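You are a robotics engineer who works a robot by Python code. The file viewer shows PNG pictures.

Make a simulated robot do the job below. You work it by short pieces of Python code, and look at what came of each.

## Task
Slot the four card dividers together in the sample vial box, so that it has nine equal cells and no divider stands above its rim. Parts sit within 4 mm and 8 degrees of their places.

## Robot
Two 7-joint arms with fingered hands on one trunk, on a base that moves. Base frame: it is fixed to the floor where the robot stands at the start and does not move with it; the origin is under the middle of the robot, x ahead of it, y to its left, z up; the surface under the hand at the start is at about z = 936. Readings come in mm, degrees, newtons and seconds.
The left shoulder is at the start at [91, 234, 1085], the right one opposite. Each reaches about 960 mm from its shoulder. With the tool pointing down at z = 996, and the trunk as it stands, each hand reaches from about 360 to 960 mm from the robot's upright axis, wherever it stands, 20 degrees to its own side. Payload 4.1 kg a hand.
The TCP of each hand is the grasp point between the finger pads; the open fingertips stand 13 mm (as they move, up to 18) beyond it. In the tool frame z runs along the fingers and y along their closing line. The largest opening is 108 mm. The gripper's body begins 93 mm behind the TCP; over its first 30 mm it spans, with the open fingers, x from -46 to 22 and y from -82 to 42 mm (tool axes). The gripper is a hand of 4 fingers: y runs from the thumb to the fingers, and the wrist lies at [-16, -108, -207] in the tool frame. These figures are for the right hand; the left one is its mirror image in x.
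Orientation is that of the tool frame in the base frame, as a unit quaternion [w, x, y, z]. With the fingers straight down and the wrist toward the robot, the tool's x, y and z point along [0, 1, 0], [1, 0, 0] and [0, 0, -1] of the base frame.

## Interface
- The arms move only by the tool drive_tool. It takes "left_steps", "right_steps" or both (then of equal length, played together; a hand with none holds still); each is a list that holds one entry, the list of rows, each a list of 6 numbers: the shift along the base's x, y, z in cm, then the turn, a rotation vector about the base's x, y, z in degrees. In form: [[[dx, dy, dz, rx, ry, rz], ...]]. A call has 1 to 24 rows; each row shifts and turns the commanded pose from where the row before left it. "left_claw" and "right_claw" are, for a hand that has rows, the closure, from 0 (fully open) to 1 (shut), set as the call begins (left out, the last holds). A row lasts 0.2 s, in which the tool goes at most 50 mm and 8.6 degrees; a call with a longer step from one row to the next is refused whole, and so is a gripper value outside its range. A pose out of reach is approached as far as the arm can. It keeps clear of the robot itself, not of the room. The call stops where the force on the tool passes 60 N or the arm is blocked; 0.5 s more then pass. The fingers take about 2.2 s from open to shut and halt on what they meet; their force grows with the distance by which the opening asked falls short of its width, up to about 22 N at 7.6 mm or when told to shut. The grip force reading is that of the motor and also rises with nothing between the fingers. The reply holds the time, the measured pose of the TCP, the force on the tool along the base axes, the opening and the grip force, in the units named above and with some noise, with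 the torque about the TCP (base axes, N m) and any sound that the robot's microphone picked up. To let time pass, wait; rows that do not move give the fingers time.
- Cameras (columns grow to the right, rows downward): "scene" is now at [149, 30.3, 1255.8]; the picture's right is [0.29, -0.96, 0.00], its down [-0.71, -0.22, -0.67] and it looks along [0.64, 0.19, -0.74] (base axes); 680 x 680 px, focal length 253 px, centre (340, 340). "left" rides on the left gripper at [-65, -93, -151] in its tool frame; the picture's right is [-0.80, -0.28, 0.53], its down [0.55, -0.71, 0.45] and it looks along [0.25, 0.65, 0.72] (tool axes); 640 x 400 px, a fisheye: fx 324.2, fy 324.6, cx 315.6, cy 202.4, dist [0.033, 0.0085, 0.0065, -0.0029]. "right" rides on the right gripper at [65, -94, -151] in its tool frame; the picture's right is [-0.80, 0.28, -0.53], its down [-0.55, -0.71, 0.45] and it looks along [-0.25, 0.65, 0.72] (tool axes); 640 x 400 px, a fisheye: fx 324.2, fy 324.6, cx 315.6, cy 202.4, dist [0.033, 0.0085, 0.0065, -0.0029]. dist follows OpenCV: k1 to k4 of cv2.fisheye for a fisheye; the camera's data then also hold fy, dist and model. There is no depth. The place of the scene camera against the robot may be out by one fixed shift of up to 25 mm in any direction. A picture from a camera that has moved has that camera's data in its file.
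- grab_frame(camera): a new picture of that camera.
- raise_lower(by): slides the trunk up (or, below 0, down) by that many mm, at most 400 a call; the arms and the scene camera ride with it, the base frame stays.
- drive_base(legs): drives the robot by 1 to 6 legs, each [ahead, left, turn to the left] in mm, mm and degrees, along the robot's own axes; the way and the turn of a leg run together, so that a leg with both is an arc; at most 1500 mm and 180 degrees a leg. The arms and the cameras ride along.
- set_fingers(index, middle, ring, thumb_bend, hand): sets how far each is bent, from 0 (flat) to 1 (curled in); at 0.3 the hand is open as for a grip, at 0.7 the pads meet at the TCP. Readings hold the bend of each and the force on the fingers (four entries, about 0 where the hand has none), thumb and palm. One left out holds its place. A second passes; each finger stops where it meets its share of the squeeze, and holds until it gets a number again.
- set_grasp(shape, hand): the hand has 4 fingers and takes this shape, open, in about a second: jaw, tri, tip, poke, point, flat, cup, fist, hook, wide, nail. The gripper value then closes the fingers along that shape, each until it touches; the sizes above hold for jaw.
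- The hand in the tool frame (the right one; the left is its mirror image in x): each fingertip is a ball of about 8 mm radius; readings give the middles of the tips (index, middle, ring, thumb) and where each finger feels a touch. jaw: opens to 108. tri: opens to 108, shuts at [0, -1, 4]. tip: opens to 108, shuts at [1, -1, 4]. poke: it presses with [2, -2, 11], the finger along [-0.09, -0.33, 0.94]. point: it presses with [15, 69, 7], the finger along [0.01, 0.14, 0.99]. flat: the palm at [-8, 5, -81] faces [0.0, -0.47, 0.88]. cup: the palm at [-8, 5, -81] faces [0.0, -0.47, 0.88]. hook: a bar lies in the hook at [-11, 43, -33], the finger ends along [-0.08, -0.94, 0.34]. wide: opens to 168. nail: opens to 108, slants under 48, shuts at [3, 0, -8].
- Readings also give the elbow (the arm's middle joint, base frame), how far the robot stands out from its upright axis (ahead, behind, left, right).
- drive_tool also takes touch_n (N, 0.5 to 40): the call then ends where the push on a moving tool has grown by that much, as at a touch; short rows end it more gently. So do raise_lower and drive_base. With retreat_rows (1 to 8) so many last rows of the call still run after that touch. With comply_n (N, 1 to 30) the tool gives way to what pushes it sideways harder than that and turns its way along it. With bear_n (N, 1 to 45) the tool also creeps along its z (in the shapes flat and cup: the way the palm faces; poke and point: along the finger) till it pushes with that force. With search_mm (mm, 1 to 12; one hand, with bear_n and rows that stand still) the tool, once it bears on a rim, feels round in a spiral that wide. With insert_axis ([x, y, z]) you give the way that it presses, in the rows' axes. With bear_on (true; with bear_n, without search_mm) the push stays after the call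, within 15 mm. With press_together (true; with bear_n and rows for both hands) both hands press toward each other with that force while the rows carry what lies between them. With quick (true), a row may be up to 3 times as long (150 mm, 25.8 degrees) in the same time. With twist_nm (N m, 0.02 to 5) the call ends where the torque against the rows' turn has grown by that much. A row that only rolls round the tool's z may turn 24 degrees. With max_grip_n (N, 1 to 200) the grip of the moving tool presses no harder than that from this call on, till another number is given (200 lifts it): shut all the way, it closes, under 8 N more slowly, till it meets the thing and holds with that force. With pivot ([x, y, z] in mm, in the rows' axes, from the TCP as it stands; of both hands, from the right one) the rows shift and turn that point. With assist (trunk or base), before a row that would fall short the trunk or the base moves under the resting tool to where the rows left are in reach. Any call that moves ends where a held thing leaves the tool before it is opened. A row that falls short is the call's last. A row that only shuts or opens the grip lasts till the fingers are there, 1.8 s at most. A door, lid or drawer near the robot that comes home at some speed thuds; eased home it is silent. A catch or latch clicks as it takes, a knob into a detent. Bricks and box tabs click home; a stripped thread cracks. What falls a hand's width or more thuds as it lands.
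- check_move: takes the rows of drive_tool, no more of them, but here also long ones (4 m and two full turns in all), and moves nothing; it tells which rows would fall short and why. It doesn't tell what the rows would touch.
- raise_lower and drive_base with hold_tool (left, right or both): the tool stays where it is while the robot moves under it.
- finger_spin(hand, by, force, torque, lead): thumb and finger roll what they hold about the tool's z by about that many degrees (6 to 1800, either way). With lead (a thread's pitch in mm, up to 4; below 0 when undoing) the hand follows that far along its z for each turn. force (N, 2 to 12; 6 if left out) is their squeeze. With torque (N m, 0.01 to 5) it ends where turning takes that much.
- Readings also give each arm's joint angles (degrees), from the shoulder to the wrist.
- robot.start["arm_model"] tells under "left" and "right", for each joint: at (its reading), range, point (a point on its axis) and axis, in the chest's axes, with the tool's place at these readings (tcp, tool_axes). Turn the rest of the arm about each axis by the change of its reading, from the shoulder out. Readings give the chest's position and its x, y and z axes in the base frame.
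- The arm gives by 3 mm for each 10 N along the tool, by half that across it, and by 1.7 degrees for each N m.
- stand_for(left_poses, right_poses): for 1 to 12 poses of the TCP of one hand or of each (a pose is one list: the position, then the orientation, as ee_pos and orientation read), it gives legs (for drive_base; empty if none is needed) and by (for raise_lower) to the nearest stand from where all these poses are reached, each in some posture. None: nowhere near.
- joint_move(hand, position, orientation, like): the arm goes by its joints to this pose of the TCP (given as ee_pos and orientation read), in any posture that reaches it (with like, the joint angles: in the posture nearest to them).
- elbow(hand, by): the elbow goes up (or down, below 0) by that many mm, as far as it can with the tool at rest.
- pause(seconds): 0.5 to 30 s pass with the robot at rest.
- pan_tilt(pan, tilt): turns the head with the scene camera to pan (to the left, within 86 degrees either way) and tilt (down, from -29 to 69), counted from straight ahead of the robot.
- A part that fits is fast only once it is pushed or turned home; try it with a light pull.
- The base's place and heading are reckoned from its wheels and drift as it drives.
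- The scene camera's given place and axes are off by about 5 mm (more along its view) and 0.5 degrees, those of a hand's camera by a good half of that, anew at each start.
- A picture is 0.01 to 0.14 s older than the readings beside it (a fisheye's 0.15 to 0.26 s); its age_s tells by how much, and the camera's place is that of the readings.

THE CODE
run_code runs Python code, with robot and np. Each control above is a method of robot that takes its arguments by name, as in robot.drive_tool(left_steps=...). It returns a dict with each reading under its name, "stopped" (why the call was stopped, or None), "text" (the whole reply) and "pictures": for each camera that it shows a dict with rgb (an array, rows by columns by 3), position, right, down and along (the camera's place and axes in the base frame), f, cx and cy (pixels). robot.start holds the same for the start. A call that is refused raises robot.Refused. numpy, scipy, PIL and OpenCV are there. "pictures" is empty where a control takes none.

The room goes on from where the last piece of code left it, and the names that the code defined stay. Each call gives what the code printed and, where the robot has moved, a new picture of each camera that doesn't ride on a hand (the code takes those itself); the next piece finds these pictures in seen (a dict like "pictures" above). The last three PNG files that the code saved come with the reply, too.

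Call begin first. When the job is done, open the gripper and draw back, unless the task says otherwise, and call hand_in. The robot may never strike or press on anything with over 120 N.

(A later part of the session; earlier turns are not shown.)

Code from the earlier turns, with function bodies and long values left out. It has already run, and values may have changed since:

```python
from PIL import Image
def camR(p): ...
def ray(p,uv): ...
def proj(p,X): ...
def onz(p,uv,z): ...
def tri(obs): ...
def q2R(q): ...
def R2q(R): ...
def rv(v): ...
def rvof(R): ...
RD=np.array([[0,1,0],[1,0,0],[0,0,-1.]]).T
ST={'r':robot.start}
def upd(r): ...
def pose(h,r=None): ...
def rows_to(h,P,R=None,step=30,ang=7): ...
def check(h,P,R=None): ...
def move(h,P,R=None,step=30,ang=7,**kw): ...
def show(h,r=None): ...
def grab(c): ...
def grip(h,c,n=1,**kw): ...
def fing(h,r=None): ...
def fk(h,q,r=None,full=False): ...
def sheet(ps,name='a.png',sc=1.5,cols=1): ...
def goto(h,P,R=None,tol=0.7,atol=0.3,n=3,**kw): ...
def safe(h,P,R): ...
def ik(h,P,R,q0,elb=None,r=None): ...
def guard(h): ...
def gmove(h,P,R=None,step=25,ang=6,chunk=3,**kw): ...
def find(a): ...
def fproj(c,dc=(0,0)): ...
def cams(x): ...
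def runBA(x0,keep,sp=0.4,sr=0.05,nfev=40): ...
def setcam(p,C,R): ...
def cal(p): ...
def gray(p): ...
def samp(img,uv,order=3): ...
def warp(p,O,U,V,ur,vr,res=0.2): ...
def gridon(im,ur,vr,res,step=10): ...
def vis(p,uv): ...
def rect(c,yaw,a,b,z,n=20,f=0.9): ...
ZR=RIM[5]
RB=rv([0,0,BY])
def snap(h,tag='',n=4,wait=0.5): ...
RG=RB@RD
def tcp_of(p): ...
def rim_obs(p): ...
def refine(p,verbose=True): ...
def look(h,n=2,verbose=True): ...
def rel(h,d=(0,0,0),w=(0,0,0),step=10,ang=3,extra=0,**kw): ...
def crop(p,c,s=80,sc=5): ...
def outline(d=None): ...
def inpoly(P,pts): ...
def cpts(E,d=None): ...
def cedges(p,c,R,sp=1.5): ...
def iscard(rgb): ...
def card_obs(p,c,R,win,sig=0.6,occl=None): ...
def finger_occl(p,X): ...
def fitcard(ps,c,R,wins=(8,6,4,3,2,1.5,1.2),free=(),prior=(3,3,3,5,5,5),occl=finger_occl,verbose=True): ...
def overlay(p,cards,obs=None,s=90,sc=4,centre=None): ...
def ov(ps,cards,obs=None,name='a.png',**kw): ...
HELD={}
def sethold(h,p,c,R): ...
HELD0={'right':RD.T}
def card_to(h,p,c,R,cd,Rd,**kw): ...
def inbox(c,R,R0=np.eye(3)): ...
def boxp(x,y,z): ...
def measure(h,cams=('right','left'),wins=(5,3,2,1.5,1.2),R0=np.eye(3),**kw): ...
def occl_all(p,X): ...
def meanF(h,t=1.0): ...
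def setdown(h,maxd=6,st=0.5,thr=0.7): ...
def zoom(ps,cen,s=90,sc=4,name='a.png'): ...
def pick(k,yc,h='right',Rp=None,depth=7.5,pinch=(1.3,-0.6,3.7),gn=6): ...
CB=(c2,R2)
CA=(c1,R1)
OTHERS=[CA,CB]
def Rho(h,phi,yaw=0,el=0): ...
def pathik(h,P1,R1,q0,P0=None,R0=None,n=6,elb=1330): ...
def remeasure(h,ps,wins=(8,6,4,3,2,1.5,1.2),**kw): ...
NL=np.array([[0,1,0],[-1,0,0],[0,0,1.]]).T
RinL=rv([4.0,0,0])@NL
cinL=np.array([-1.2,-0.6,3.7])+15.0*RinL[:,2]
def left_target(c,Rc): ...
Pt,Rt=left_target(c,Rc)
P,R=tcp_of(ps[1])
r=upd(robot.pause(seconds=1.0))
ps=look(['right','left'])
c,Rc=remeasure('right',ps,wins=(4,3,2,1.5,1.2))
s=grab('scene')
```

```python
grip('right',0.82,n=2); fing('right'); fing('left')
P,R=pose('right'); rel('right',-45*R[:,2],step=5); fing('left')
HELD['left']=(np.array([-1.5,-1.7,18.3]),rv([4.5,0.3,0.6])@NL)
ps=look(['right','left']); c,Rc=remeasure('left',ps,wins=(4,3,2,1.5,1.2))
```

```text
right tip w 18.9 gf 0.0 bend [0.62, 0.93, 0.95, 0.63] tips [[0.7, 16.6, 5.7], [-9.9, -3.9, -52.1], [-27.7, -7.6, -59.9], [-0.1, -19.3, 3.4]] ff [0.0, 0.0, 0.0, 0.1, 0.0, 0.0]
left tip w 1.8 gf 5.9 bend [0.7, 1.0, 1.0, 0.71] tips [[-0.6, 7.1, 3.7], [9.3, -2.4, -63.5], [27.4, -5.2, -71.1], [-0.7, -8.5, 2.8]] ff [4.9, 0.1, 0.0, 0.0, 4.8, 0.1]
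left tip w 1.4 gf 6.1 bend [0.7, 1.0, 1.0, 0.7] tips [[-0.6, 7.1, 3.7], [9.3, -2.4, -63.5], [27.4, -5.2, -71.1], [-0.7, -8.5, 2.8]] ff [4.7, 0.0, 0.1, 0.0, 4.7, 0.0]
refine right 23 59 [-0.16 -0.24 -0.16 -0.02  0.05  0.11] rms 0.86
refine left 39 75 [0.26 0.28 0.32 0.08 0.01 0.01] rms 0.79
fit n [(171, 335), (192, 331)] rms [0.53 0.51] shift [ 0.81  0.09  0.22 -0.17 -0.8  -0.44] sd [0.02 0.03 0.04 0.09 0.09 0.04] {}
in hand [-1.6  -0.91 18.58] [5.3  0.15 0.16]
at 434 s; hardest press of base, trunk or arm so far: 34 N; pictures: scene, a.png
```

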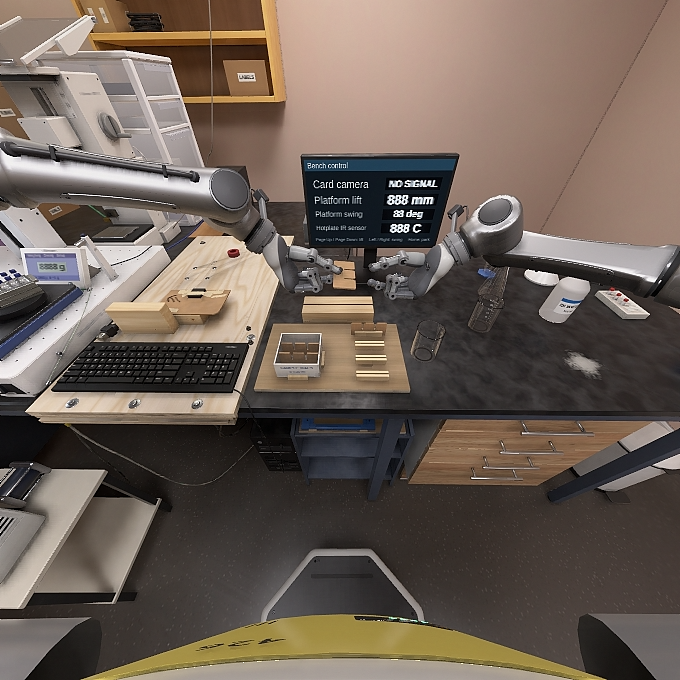

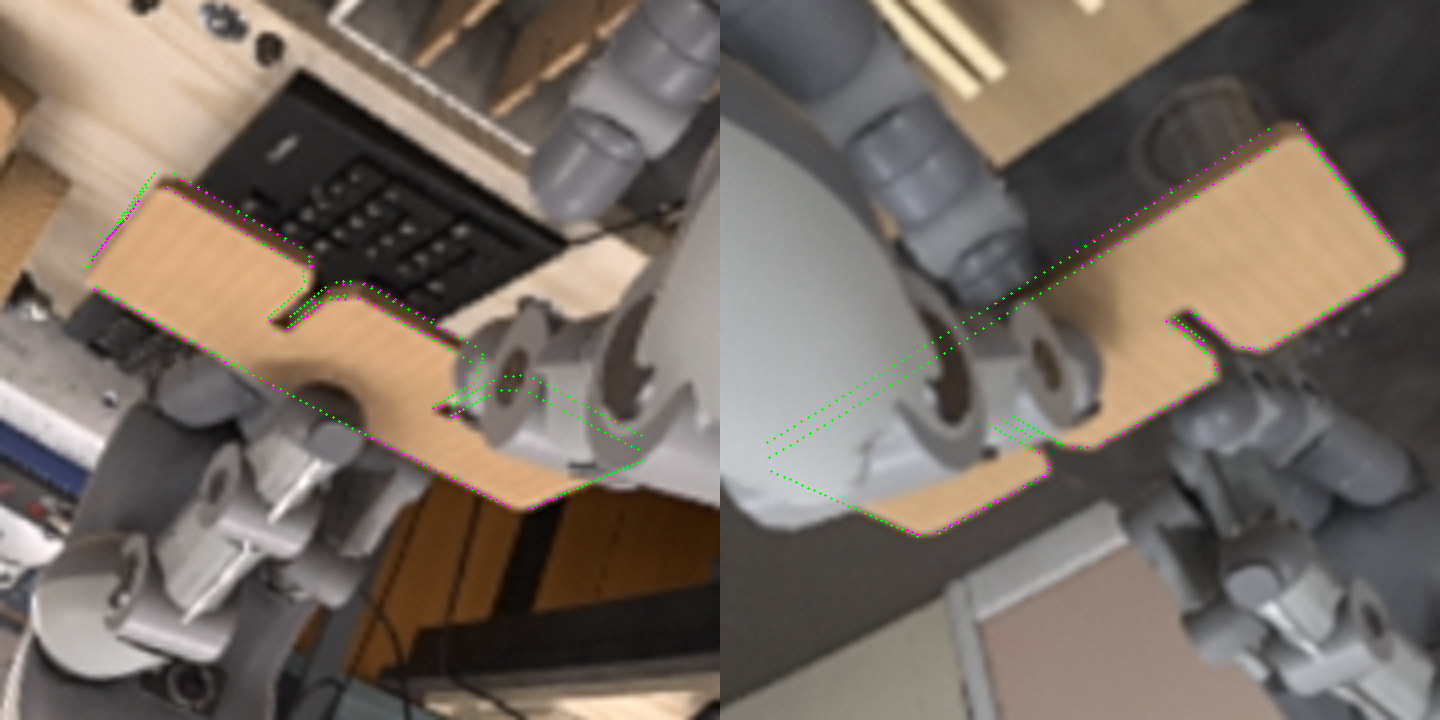

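```python
RU=RB@np.array([[0,-1,0],[-1,0,0],[0,0,-1.]]).T
def tool_for(h,cd,Rd):
    Rt=Rd@HELD[h][1].T; return cd-Rt@HELD[h][0],Rt
gmove('right',[460,20,1180]); gmove('right',[450,20,1180],RG,ang=6); show('right')
gmove('left',[470,280,1180]); gmove('left',[460,290,1170],rv([0,0,-20])@RD,ang=5); show('left'); fing('left')
Pt,Rt=tool_for('left',boxp(0.5,-17.95,ZR+25+22.5),RU); print(Pt,rvof(Rt@RD.T))
print(check('left',Pt+[0,0,70],Rt))
gmove('left',Pt+[0,0,70],Rt,ang=5); show('left'); fing('left'); print(ST['r']['left_elbow'])
```

```text
right t 442.6 pos [ 451.4   19.2 1180.5] rot vs down [-0.08  0.08 -0.81] F [-0.7, 1.2, 0.3] w 18.9 gf 0.2 J [100.8, 63.6, -83.3, 108.0, -105.8, 71.8, -108.4]
left t 455.8 pos [ 457.7  291.  1171. ] rot vs down [  0.65   0.   -20.52] F [0.5, -0.1, -0.3] w 2.0 gf 5.8 J [102.3, 67.6, -96.2, 127.2, 64.8, -54.6, 72.3]
left tip w 2.0 gf 5.8 bend [0.7, 1.0, 1.0, 0.71] tips [[-2.1, 6.9, 3.6], [8.5, -2.7, -63.7], [27.4, -5.2, -71.1], [-0.7, -8.5, 2.8]] ff [4.8, 0.0, 0.0, 0.0, 4.8, 0.1]
[ 432.78  245.45 1063.99] [ -4.32  -4.02 -90.61]
every row is in reach
left fingertips at the last pose, as now bent (base frame): [[432.0, 238.0, 1130.0], [443.0, 254.0, 1197.0], [461.0, 257.0, 1203.0], [433.0, 253.0, 1130.0]]
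left t 462.4 pos [ 433.3  246.6 1132.8] rot vs down [ -5.05  -3.79 -90.61] F [-1.1, -0.7, -0.4] w 1.8 gf 6.6 J [89.5, 62.2, -78.8, 108.9, 124.8, -48.2, -36.5]
left tip w 1.8 gf 6.6 bend [0.7, 1.0, 1.0, 0.71] tips [[-2.1, 6.9, 3.6], [8.5, -2.7, -63.7], [27.4, -5.2, -71.1], [-0.7, -8.5, 2.8]] ff [4.8, 0.0, 0.1, 0.1, 4.9, 0.0]
[222.6, 630.0, 1381.7]
at 462 s; hardest press of base, trunk or arm so far: 34 N; pictures: scene
```

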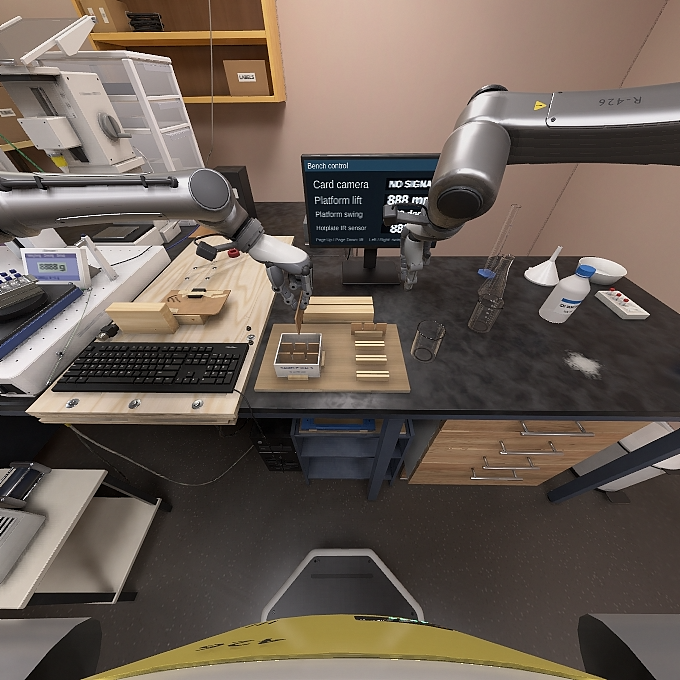

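```python
grip('right',1.0,max_grip_n=3)
Robs=rv([0,0,-12])@RD
gmove('right',[380,60,1120],RG); print(check('right',[345,150,1040],Robs))
gmove('right',[345,150,1040],Robs); show('right'); print(ST['r']['right_elbow'])
r=move('left',Pt,Rt,step=10); show('left')
ps,own,c,Rc=measure('left',wins=(6,4,3,2,1.5,1.2),R0=RB.T@RU,occl=occl_all)
sheet(ps,'b.png',1.6)
```

```text
every row is in reach
right fingertips at the last pose, as now bent (base frame): [[350.0, 151.0, 1034.0], [339.0, 141.0, 1096.0], [333.0, 125.0, 1104.0], [337.0, 153.0, 1036.0]]
right t 469.1 pos [ 346.4  150.3 1038.2] rot vs down [  0.08  -0.08 -12.02] F [0.1, 0.1, 0.0] w 0.2 gf 3.0 J [95.4, 34.9, -87.5, 116.8, -120.7, 90.0, -63.3]
[303.3, -144.1, 1372.6]
left t 471.8 pos [ 433.8  245.4 1064.8] rot vs down [ -4.06  -4.06 -90.62] F [0.5, 0.2, 0.0] w 2.2 gf 5.8 J [85.6, 60.0, -83.3, 109.9, 119.3, -41.9, -37.3]
refine right 72 97 [-0.68  0.15  0.05 -0.02  0.   -0.1 ] rms 0.83
refine left 9 64 [-0.35 -1.27  0.55 -0.03  0.05  0.04] rms 0.71
fit n [(214, 315), (156, 331)] rms [0.33 0.37] shift [ 0.09  0.09 -0.29  0.19  1.5   0.95] sd [0.02 0.04 0.06 0.12 0.05 0.03] {}
in hand [-1.69 -0.79 18.3 ] [3.81 0.29 1.11]
in box frame [   1.18  -18.53 1047.12] [-1.42 -0.45 -0.92]
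at 473 s; hardest press of base, trunk or arm so far: 34 N; pictures: scene, a.png, b.png
```

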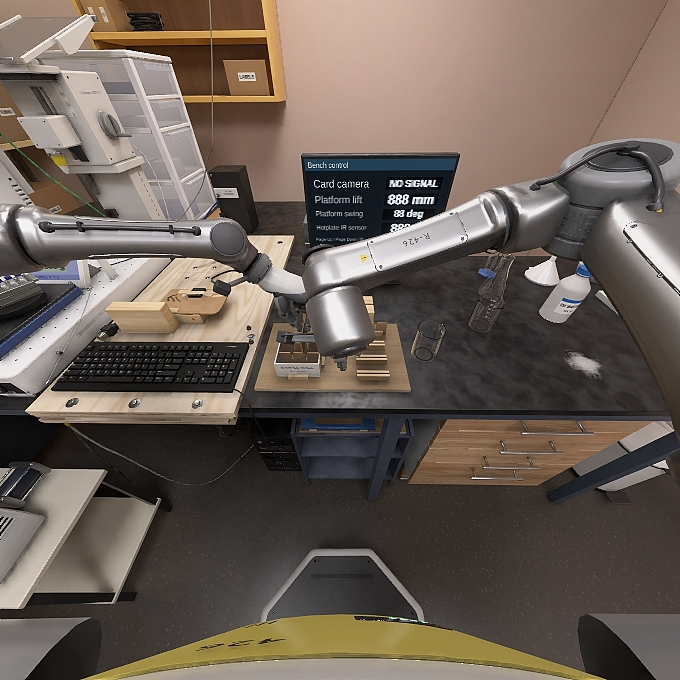

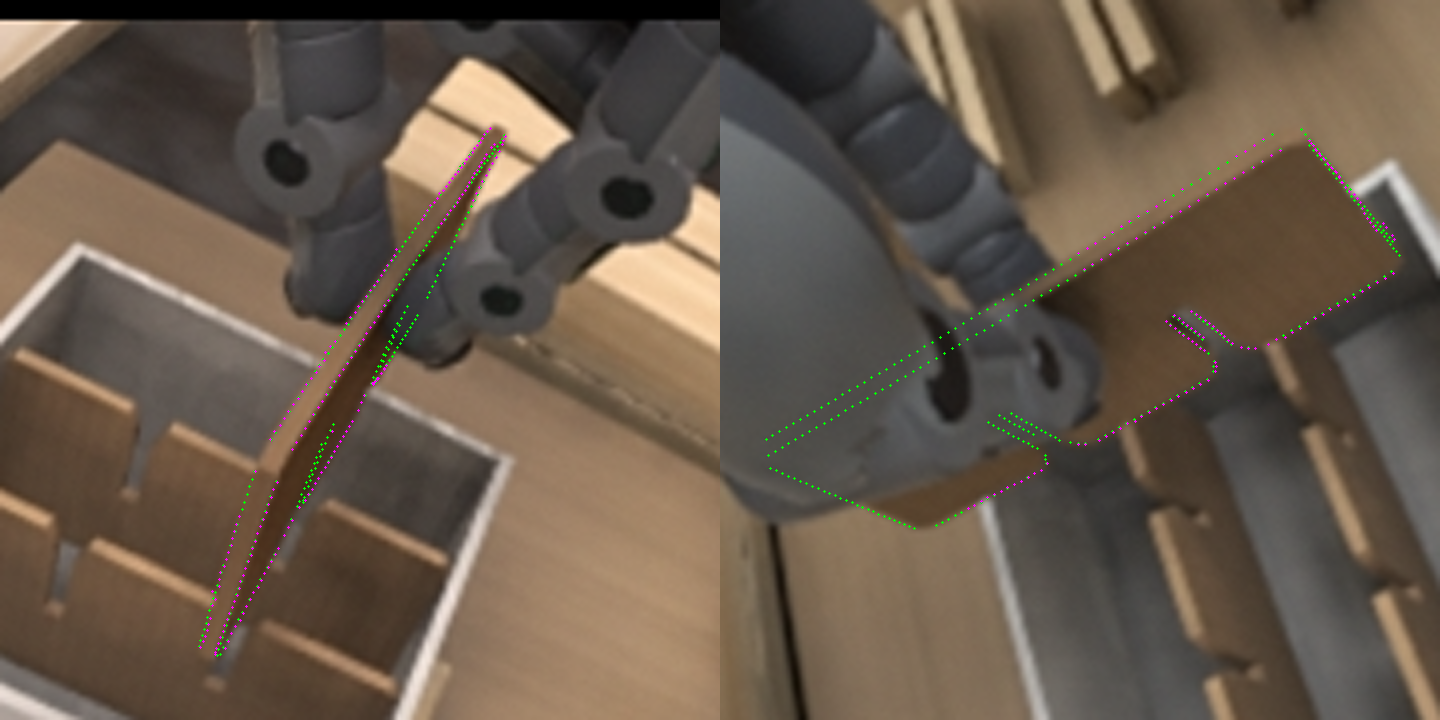

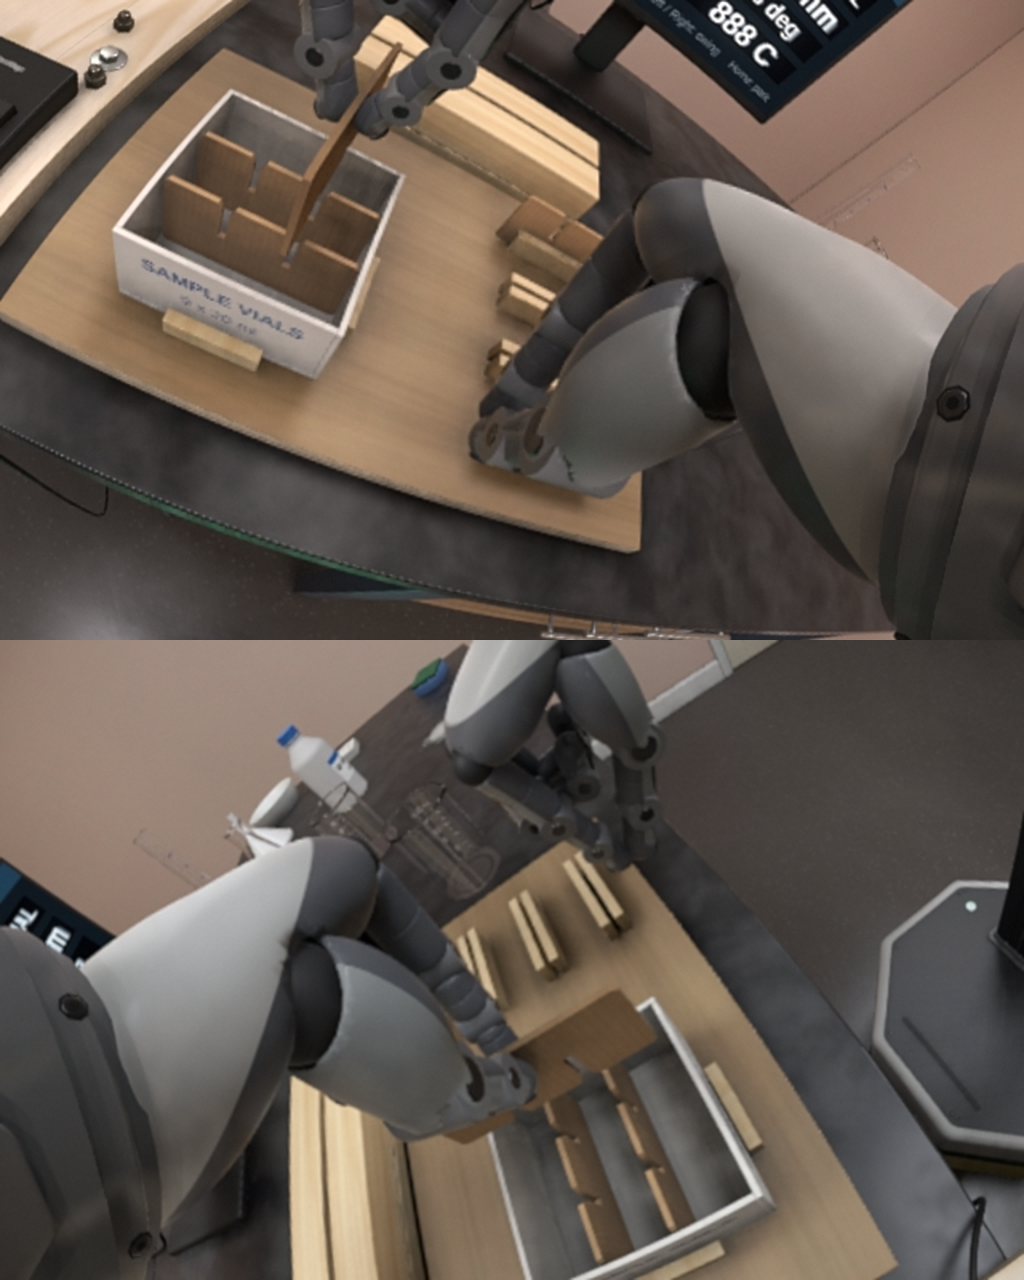

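```python
YU=-17.95; XU=0.45
card_to('left',own,c,Rc,boxp(XU,YU,ZR+3+22.5),RU,step=3,ang=1); show('left')
def lowers(ps,extra=()):
    global OTHERS
    keep=OTHERS; out=[]
    for me,oth in [(CA,CB),(CB,CA)]:
        OTHERS=[oth]+list(extra)
        a,b,_=fitcard(ps,me[0],me[1],wins=(3,2,1.5,1.2),occl=occl_all,prior=(3,1,0.5,0.2,3,3),verbose=False); print('  lower',*inbox(a,b),[len(o['E']) for o in _]); out.append((a,b))
    OTHERS=keep; return out
ps,own,c,Rc=measure('left',R0=RB.T@RU,occl=occl_all)
lw=lowers(ps,[(c,Rc)]); ov(ps,[(c,Rc)]+lw,name='b.png',centre=boxp(0,-10,1000))
```

```text
move [ -0.6    0.16 -23.7 ] [1.43 0.43 0.92]
left t 474.9 pos [ 433.2  245.3 1041.6] rot vs down [ -3.15  -2.97 -89.85] F [0.6, -0.1, 0.3] w 1.0 gf 6.2 J [85.3, 58.8, -86.4, 109.8, 116.6, -39.5, -35.9]
refine right 76 84 [-0.66  0.12  0.11 -0.02  0.   -0.09] rms 0.8
refine left 7 59 [-0.56 -0.69  0.37 -0.03  0.03  0.02] rms 0.72
fit n [(215, 315), (161, 331)] rms [0.39 0.25] shift [-0.19  0.22 -0.26  0.18 -0.18 -0.04] sd [0.02 0.04 0.07 0.13 0.05 0.04] {}
in hand [-1.91 -0.97 18.03] [3.99 0.47 1.08]
in box frame [  -0.5   -18.35 1023.17] [ 0.16 -0.34  0.03]
  lower [ 17.89  -0.68 974.56] [ 0.06  0.21 -0.12] [175, 178]
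  lower [-16.41  -0.59 974.48] [ 0.12  0.45 -0.23] [240, 146]
at 476 s; hardest press of base, trunk or arm so far: 34 N; pictures: scene, a.png, b.png
```

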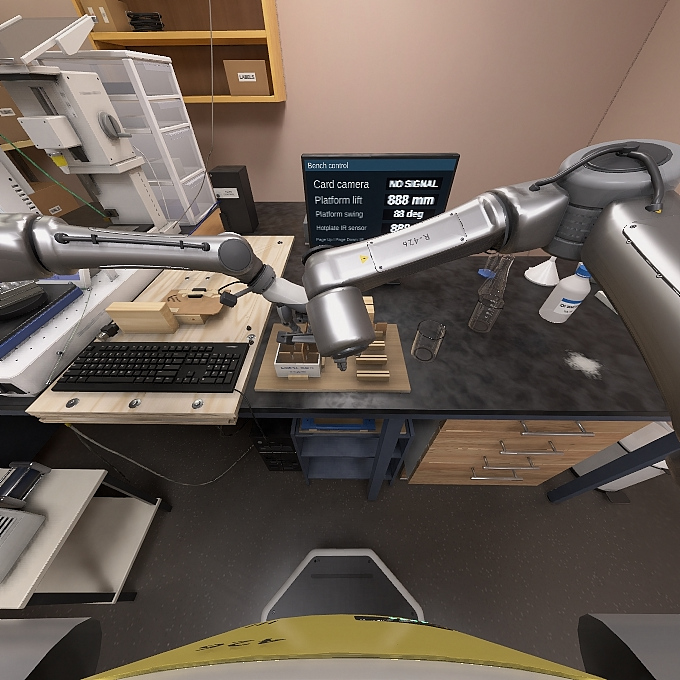

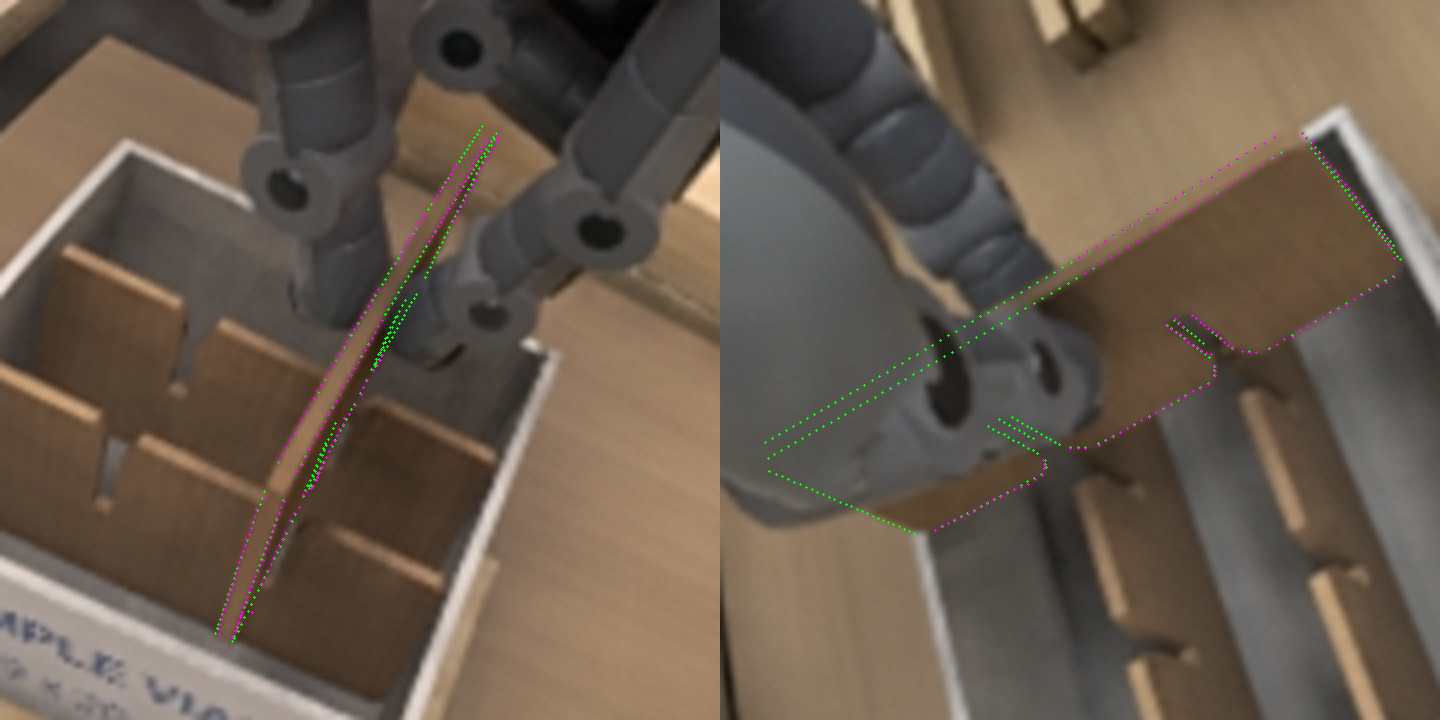

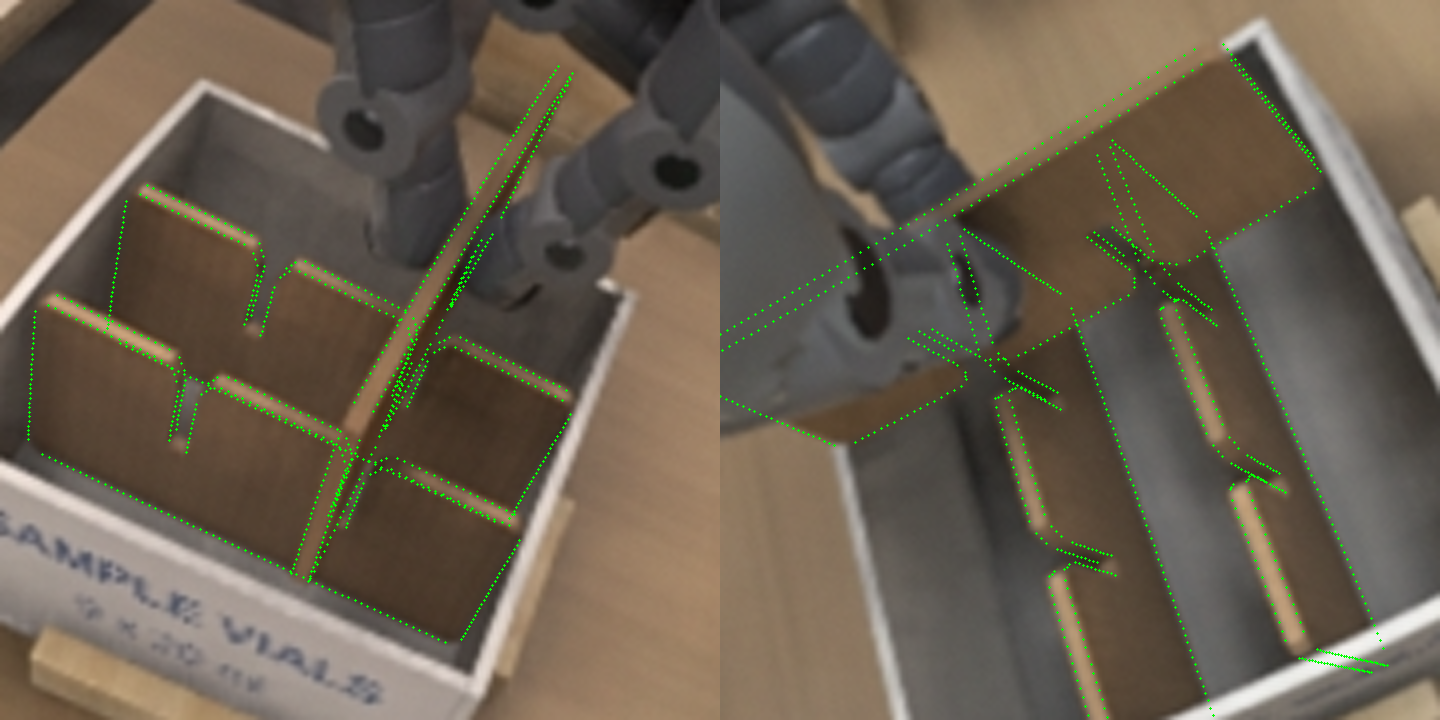

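```python
def stepdown(dz,xu,yu,rot=True):
    global ps,own,c,Rc
    e=boxp(xu,yu,0)-c; w=rvof(RU@Rc.T)
    w=np.where(np.abs(w)>0.35,w,0) if rot else np.zeros(3)
    P,Rt=tcp_of(own); sh=rv(w)@(P-c)-(P-c)
    r=rel('left',np.array([e[0],e[1],-dz])+sh,w,step=1,ang=0.5,touch_n=2,extra=4)
    print('dz',dz,'F',r.get('left_mean force'),r['left_finger forces'])
    ps=look(['right','left'],verbose=False); own=ps[1]
    P,Rt=tcp_of(own); c,Rc,obs=fitcard(ps,P+Rt@HELD['left'][0],Rt@HELD['left'][1],wins=(3,2,1.5,1.2),occl=occl_all,verbose=False)
    sethold('left',own,c,Rc); print('  card',*inbox(c,Rc,RB.T@RU),[len(o['E']) for o in obs],'F',own['left_F'])
    return r
for dz,xu in [(1.5,0.2),(5,0.2),(6,0.4)]:
    r=stepdown(dz,xu,-18.0)
    if r['stopped']: break
lw=lowers(ps,[(c,Rc)]); ov(ps,[(c,Rc)]+lw,name='a.png',centre=boxp(0,-10,1000))
```

```text
dz 1.5 F [0.02, 0.38, -0.07] [4.8, 0.1, 0.0, 0.0, 4.9, 0.0]
in hand [-1.93 -0.93 18.06] [3.95 0.48 1.12]
  card [   0.39  -17.63 1021.81] [ 0.09 -0.32  0.01] [224, 158] F [-0.09  0.28  0.2 ]
dz 5 F [0.1, -0.09, -0.02] [4.8, 0.1, 0.0, 0.0, 4.9, 0.0]
in hand [-1.89 -0.88 18.12] [3.75 0.52 1.07]
  card [   0.24  -18.34 1016.65] [-0.1  -0.36  0.03] [217, 156] F [ 0.08  0.32 -0.06]
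dz 6 F [-0.02, -0.04, 0.01] [4.9, 0.0, 0.0, 0.0, 4.8, 0.0]
in hand [-1.83 -0.86 17.92] [3.7  0.74 1.05]
  card [   0.21  -18.8  1011.16] [-0.21 -0.01  0.01] [198, 135] F [ 0.29 -0.04 -0.11]
  lower [ 17.88  -0.52 974.59] [-0.01  0.15 -0.21] [137, 148]
  lower [-16.41  -0.5  974.49] [ 0.05  0.45 -0.31] [226, 134]
at 486 s; hardest press of base, trunk or arm so far: 34 N; pictures: scene, a.png
```

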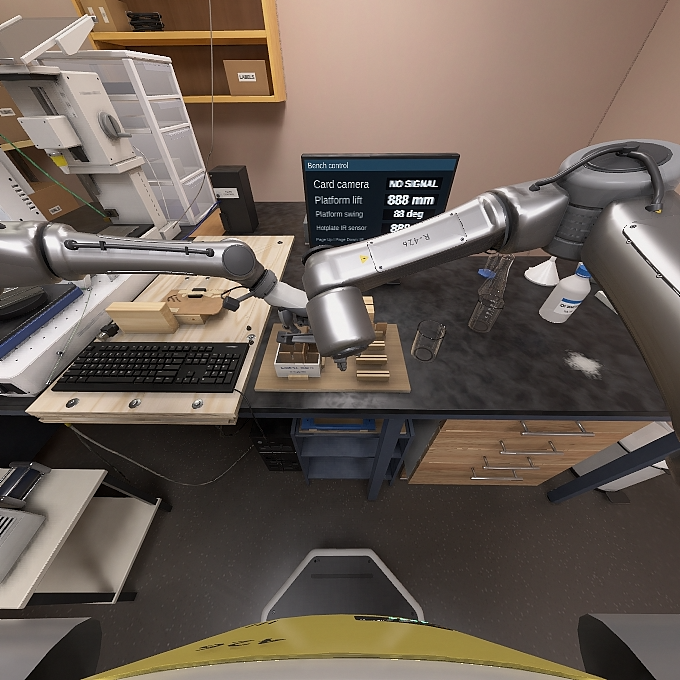

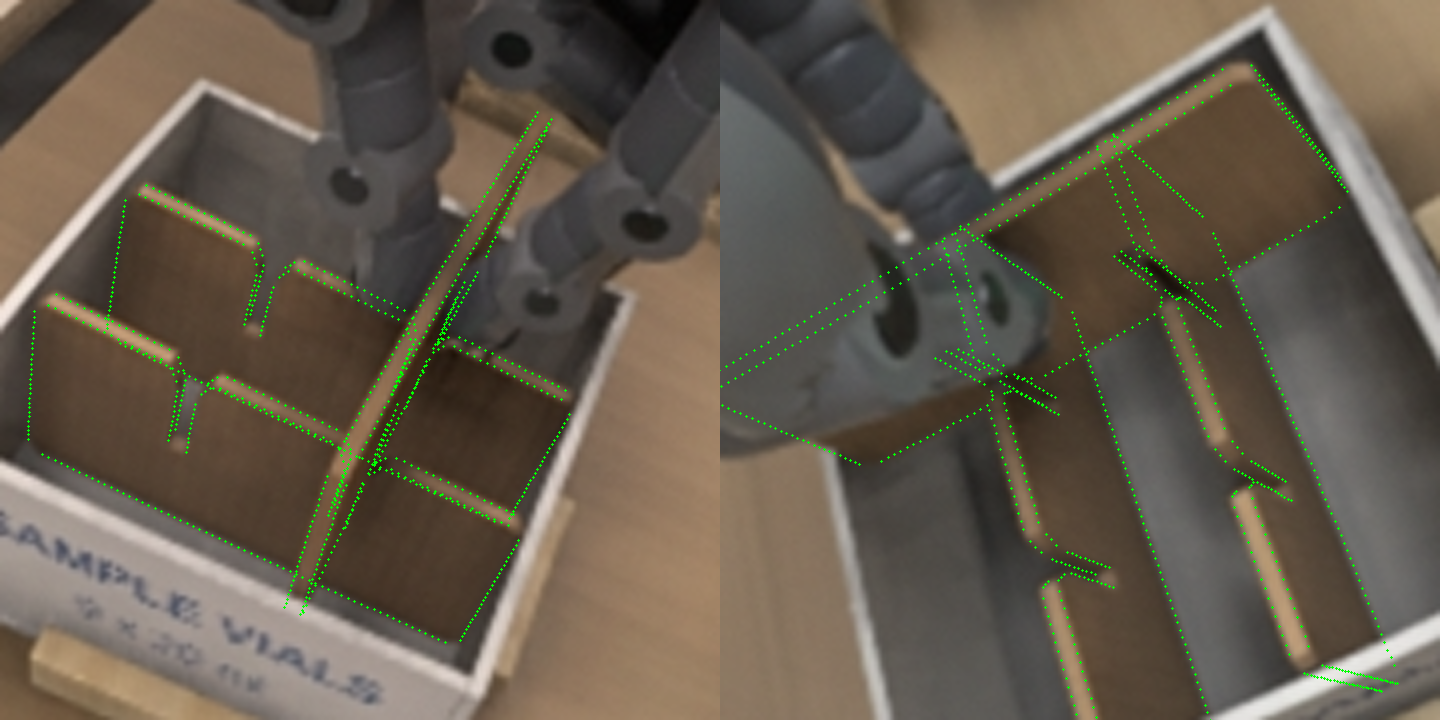

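```python
for dz,xu in [(6,0.5),(6,0.5),(5,0.5),(5,0.5)]:
    r=stepdown(dz,xu,-17.95)
    if r['stopped'] or np.linalg.norm(own['left_F'])>1.2: break
lw=lowers(ps,[(c,Rc)]); ov(ps,[(c,Rc)]+lw,name='a.png',centre=boxp(0,-10,1000))
```

```text
dz 6 F [-0.34, -0.22, 0.03] [4.8, 0.0, 0.0, 0.1, 4.9, 0.1]
in hand [-1.81 -0.86 18.06] [3.67 0.58 1.08]
  card [   0.15  -18.31 1004.42] [-0.25  0.15 -0.03] [192, 126] F [ 0.08  0.08 -0.23]
dz 6 F [-0.01, 0.17, -0.08] [4.9, 0.1, 0.1, 0.0, 4.9, 0.0]
in hand [-1.84 -0.82 18.13] [3.68 0.52 1.12]
  card [  0.77 -16.72 997.88] [-0.26  0.26 -0.07] [172, 112] F [-0.05  0.07  0.1 ]
dz 5 F [0.15, -0.17, 0.02] [4.9, 0.0, 0.1, 0.0, 5.0, 0.0]
in hand [-1.94 -0.7  18.33] [3.25 0.32 1.23]
  card [  0.59 -18.43 993.24] [-0.7   0.44 -0.21] [157, 108] F [0.01 0.21 0.07]
dz 5 F [0.03, 0.17, 0.17] [4.8, 0.1, 0.0, 0.0, 4.8, 0.1]
in hand [-1.76 -0.88 18.04] [3.64 0.45 1.16]
  card [  0.77 -16.87 988.02] [ 0.56  0.06 -0.18] [149, 90] F [ 0.14 -0.1  -0.2 ]
  lower [ 17.75   0.56 974.42] [0.24 0.25 0.1 ] [101, 120]
  lower [-17.05   0.52 974.48] [-0.03  0.39 -0.52] [246, 144]
at 501 s; hardest press of base, trunk or arm so far: 34 N; pictures: scene, a.png
```

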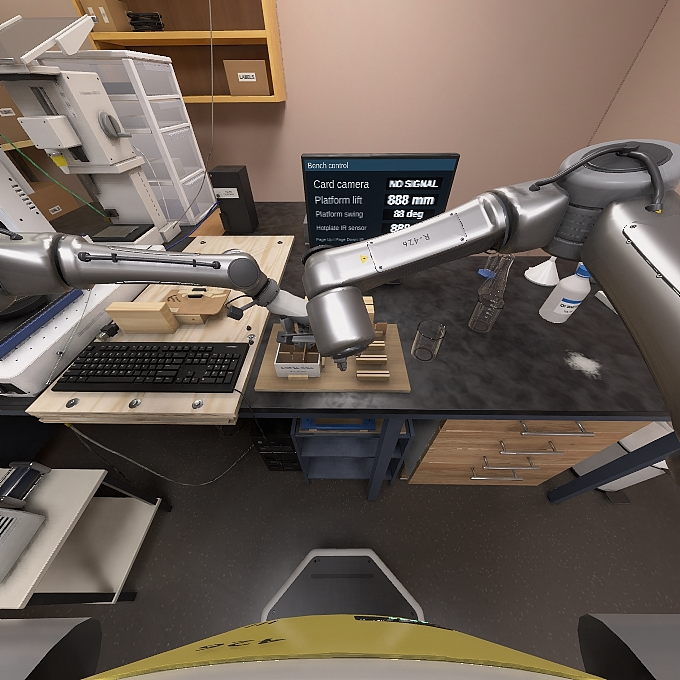

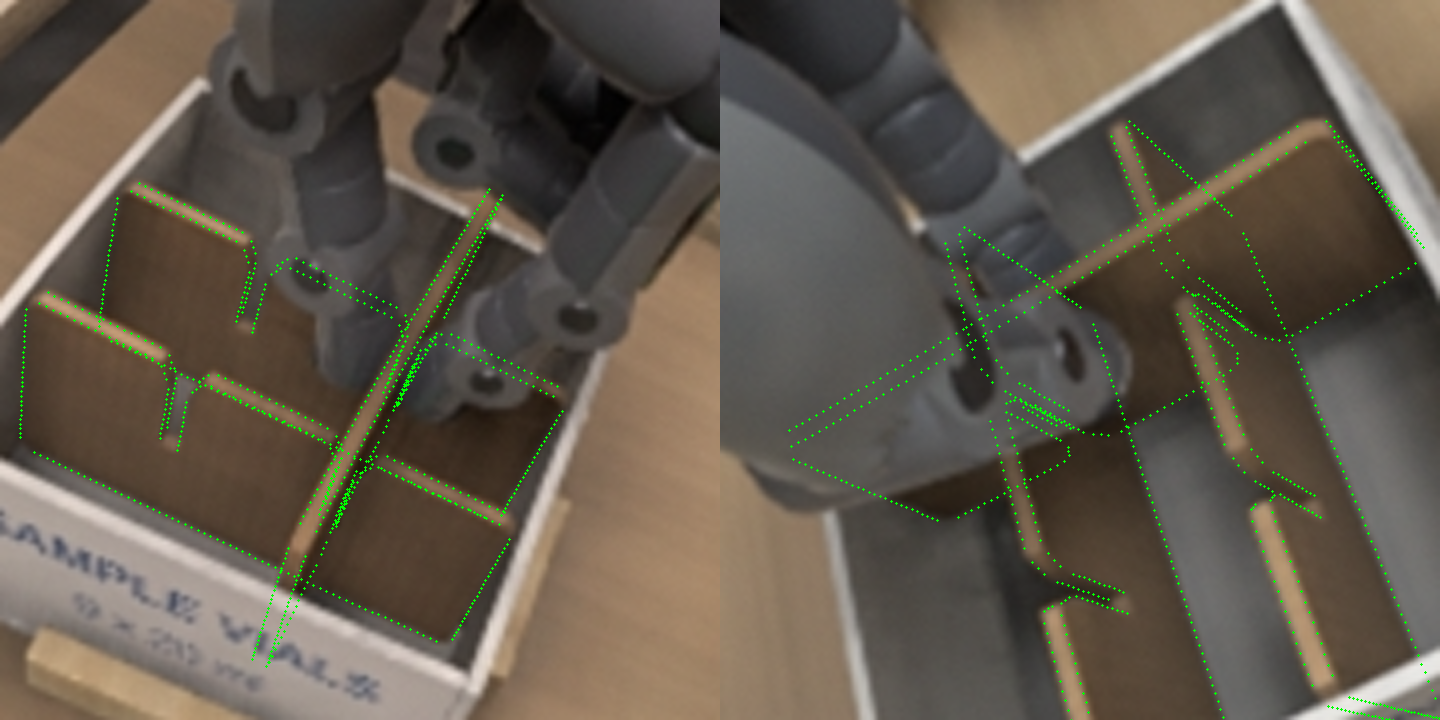

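```python
CA,CB=lw; OTHERS=[CA,CB]
r=rel('left',[-0.1,-0.2,-6],step=1,touch_n=2,extra=4); print(r.get('left_mean force'))
r=rel('left',[0,0,-5.5],step=1,touch_n=2,extra=4); print(r.get('left_mean force'))
ps,own,c,Rc=measure('left',wins=(3,2,1.5,1.2),R0=RB.T@RU,occl=occl_all)
setdown('left',4,thr=0.8)
ps,own,c,Rc=measure('left',wins=(3,2,1.5,1.2),R0=RB.T@RU,occl=occl_all)
lw=lowers(ps,[(c,Rc)]); ov(ps,[(c,Rc)]+lw,name='a.png',centre=boxp(0,-10,1000))
```

```text
[0.08, 0.03, -0.2]
[0.02, 0.39, -0.36]
refine right 77 70 [-1.31  0.13 -0.13  0.01 -0.03 -0.08] rms 0.95
refine left 4 68 [-0.73 -0.1   0.72 -0.04  0.03 -0.06] rms 0.69
fit n [(125, 315), (70, 331)] rms [0.29 0.19] shift [-0.28  0.42 -0.23  0.05 -0.46 -0.14] sd [0.04 0.15 0.11 0.2  0.1  0.05] {}
in hand [-2.18 -1.15 17.79] [4.1  0.51 1.03]
in box frame [ -0.15 -16.76 976.06] [ 1.02 -0.04 -0.09]
0.5 [-0.14  0.    0.26] [434.2, 246.0, 993.0] [4.9, 0.1, 0.0, 0.0, 5.0, 0.1]
1.0 [ 0.41 -0.3   0.07] [434.3, 246.0, 993.0] [4.7, 0.0, 0.0, 0.0, 4.7, 0.0]
1.5 [ 0.07 -0.2  -0.02] [435.4, 245.2, 991.9] [4.7, 0.0, 0.0, 0.1, 4.7, 0.0]
2.0 [0.32 0.23 0.11] [435.4, 245.2, 991.9] [4.8, 0.0, 0.1, 0.0, 4.8, 0.2]
2.5 [ 0.22 -0.35  0.81] [433.9, 245.9, 992.2] [4.9, 0.0, 0.0, 0.0, 4.9, 0.0]
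refine right 73 71 [-1.21  0.19 -0.18  0.   -0.03 -0.09] rms 0.94
refine left 7 67 [-0.76 -0.06 -0.17 -0.03  0.04 -0.1 ] rms 0.81
fit n [(130, 343), (57, 333)] rms [0.12 0.24] shift [-1.07  0.63 -0.04 -0.1  -2.66 -0.04] sd [0.04 0.14 0.16 0.28 0.12 0.04] {}
in hand [-2.79 -2.23 17.69] [6.76 0.43 0.97]
in box frame [ -1.12 -15.99 974.42] [ 3.65  0.08 -0.11]
  lower [ 17.71   0.5  974.52] [0.41 0.38 0.19] [100, 105]
  lower [-17.25   0.58 974.63] [-0.01  0.28 -0.53] [277, 156]
at 518 s; hardest press of base, trunk or arm so far: 34 N; pictures: scene, a.png
```

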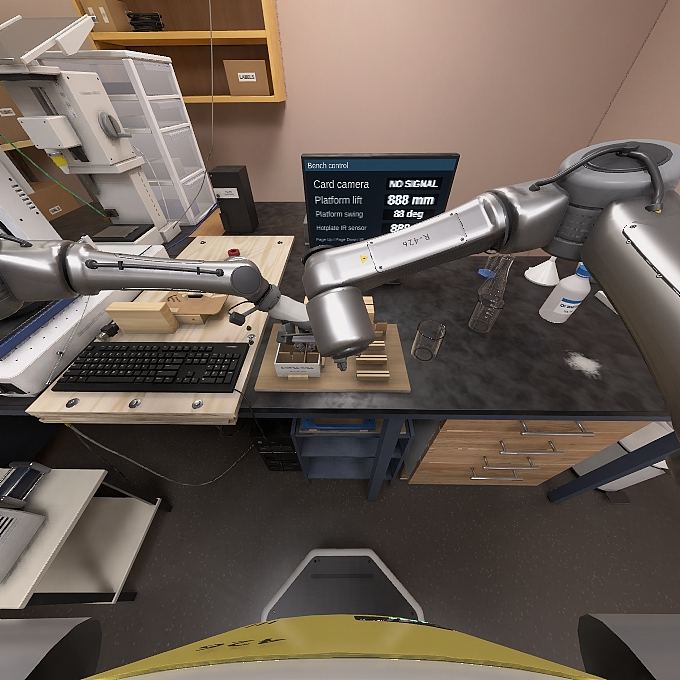

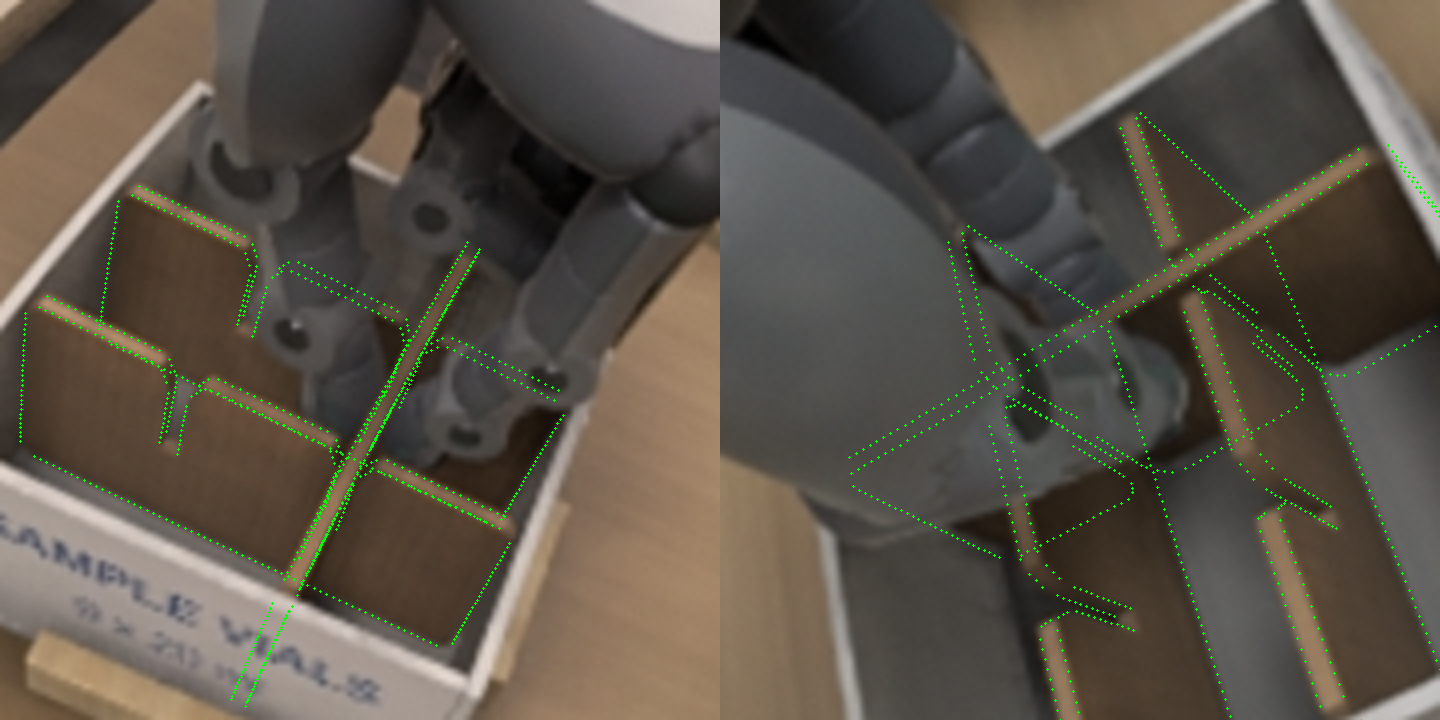

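```python
grip('left',1.0,n=3,max_grip_n=2); print(meanF('left'))
grip('left',0.94,n=3); print(meanF('left')); fing('left')
rel('left',[0,0,20],step=1.5); rel('left',[0,0,50],step=8); show('left')
rel('left',[40,0,0],step=15)
ps=look(['right','left'])
c3,R3,obs=fitcard(ps,boxp(0.3,-16.9,974.3),RU,wins=(3,2,1.5,1.2),occl=occl_all,prior=(2,1,1,0.3,1,2)); print(inbox(c3,R3,RB.T@RU)); CC=(c3,R3)
lw=lowers(ps,[CC]); CA,CB=lw; zoom(ps,boxp(0,0,985),name='a.png'); ov(ps,[CC]+lw,name='b.png',centre=boxp(0,0,985))
```

```text
[-0.1   0.27  0.45]
[-0.08  0.13 -0.27]
left tip w 4.3 gf 0.0 bend [0.66, 0.93, 0.95, 0.68] tips [[-1.3, 11.2, 5.5], [8.9, -3.9, -50.8], [25.9, -8.0, -60.7], [-0.4, -11.3, 4.0]] ff [0.1, 0.0, 0.0, 0.1, 0.0, 0.0]
left t 527.3 pos [ 433.2  245.7 1060.9] rot vs down [ -2.7   -1.98 -89.75] F [-0.2, -0.6, -0.3] w 4.2 gf 0.0 J [84.3, 58.9, -83.4, 109.7, 115.3, -42.6, -34.0]
refine right 72 100 [-1.57  0.07  0.07  0.02 -0.02 -0.08] rms 0.91
refine left 28 93 [-0.87  0.09  0.62 -0.04  0.07 -0.07] rms 0.77
fit n [(151, 315), (215, 302)] rms [0.32 0.27] shift [ 1.08  0.55 -0.17  0.03 -0.03 -0.22] sd [0.03 0.06 0.06 0.11 0.08 0.04] {}
(array([ -0.25, -17.98, 974.47]), array([ 0.03, -0.03,  0.22]))
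  lower [ 17.83  -0.16 974.6 ] [ 0.18 -0.1  -0.02] [165, 180]
  lower [-17.18   0.02 974.35] [ 0.2   0.37 -0.3 ] [245, 181]
at 529 s; hardest press of base, trunk or arm so far: 34 N; pictures: scene, a.png, b.png
```

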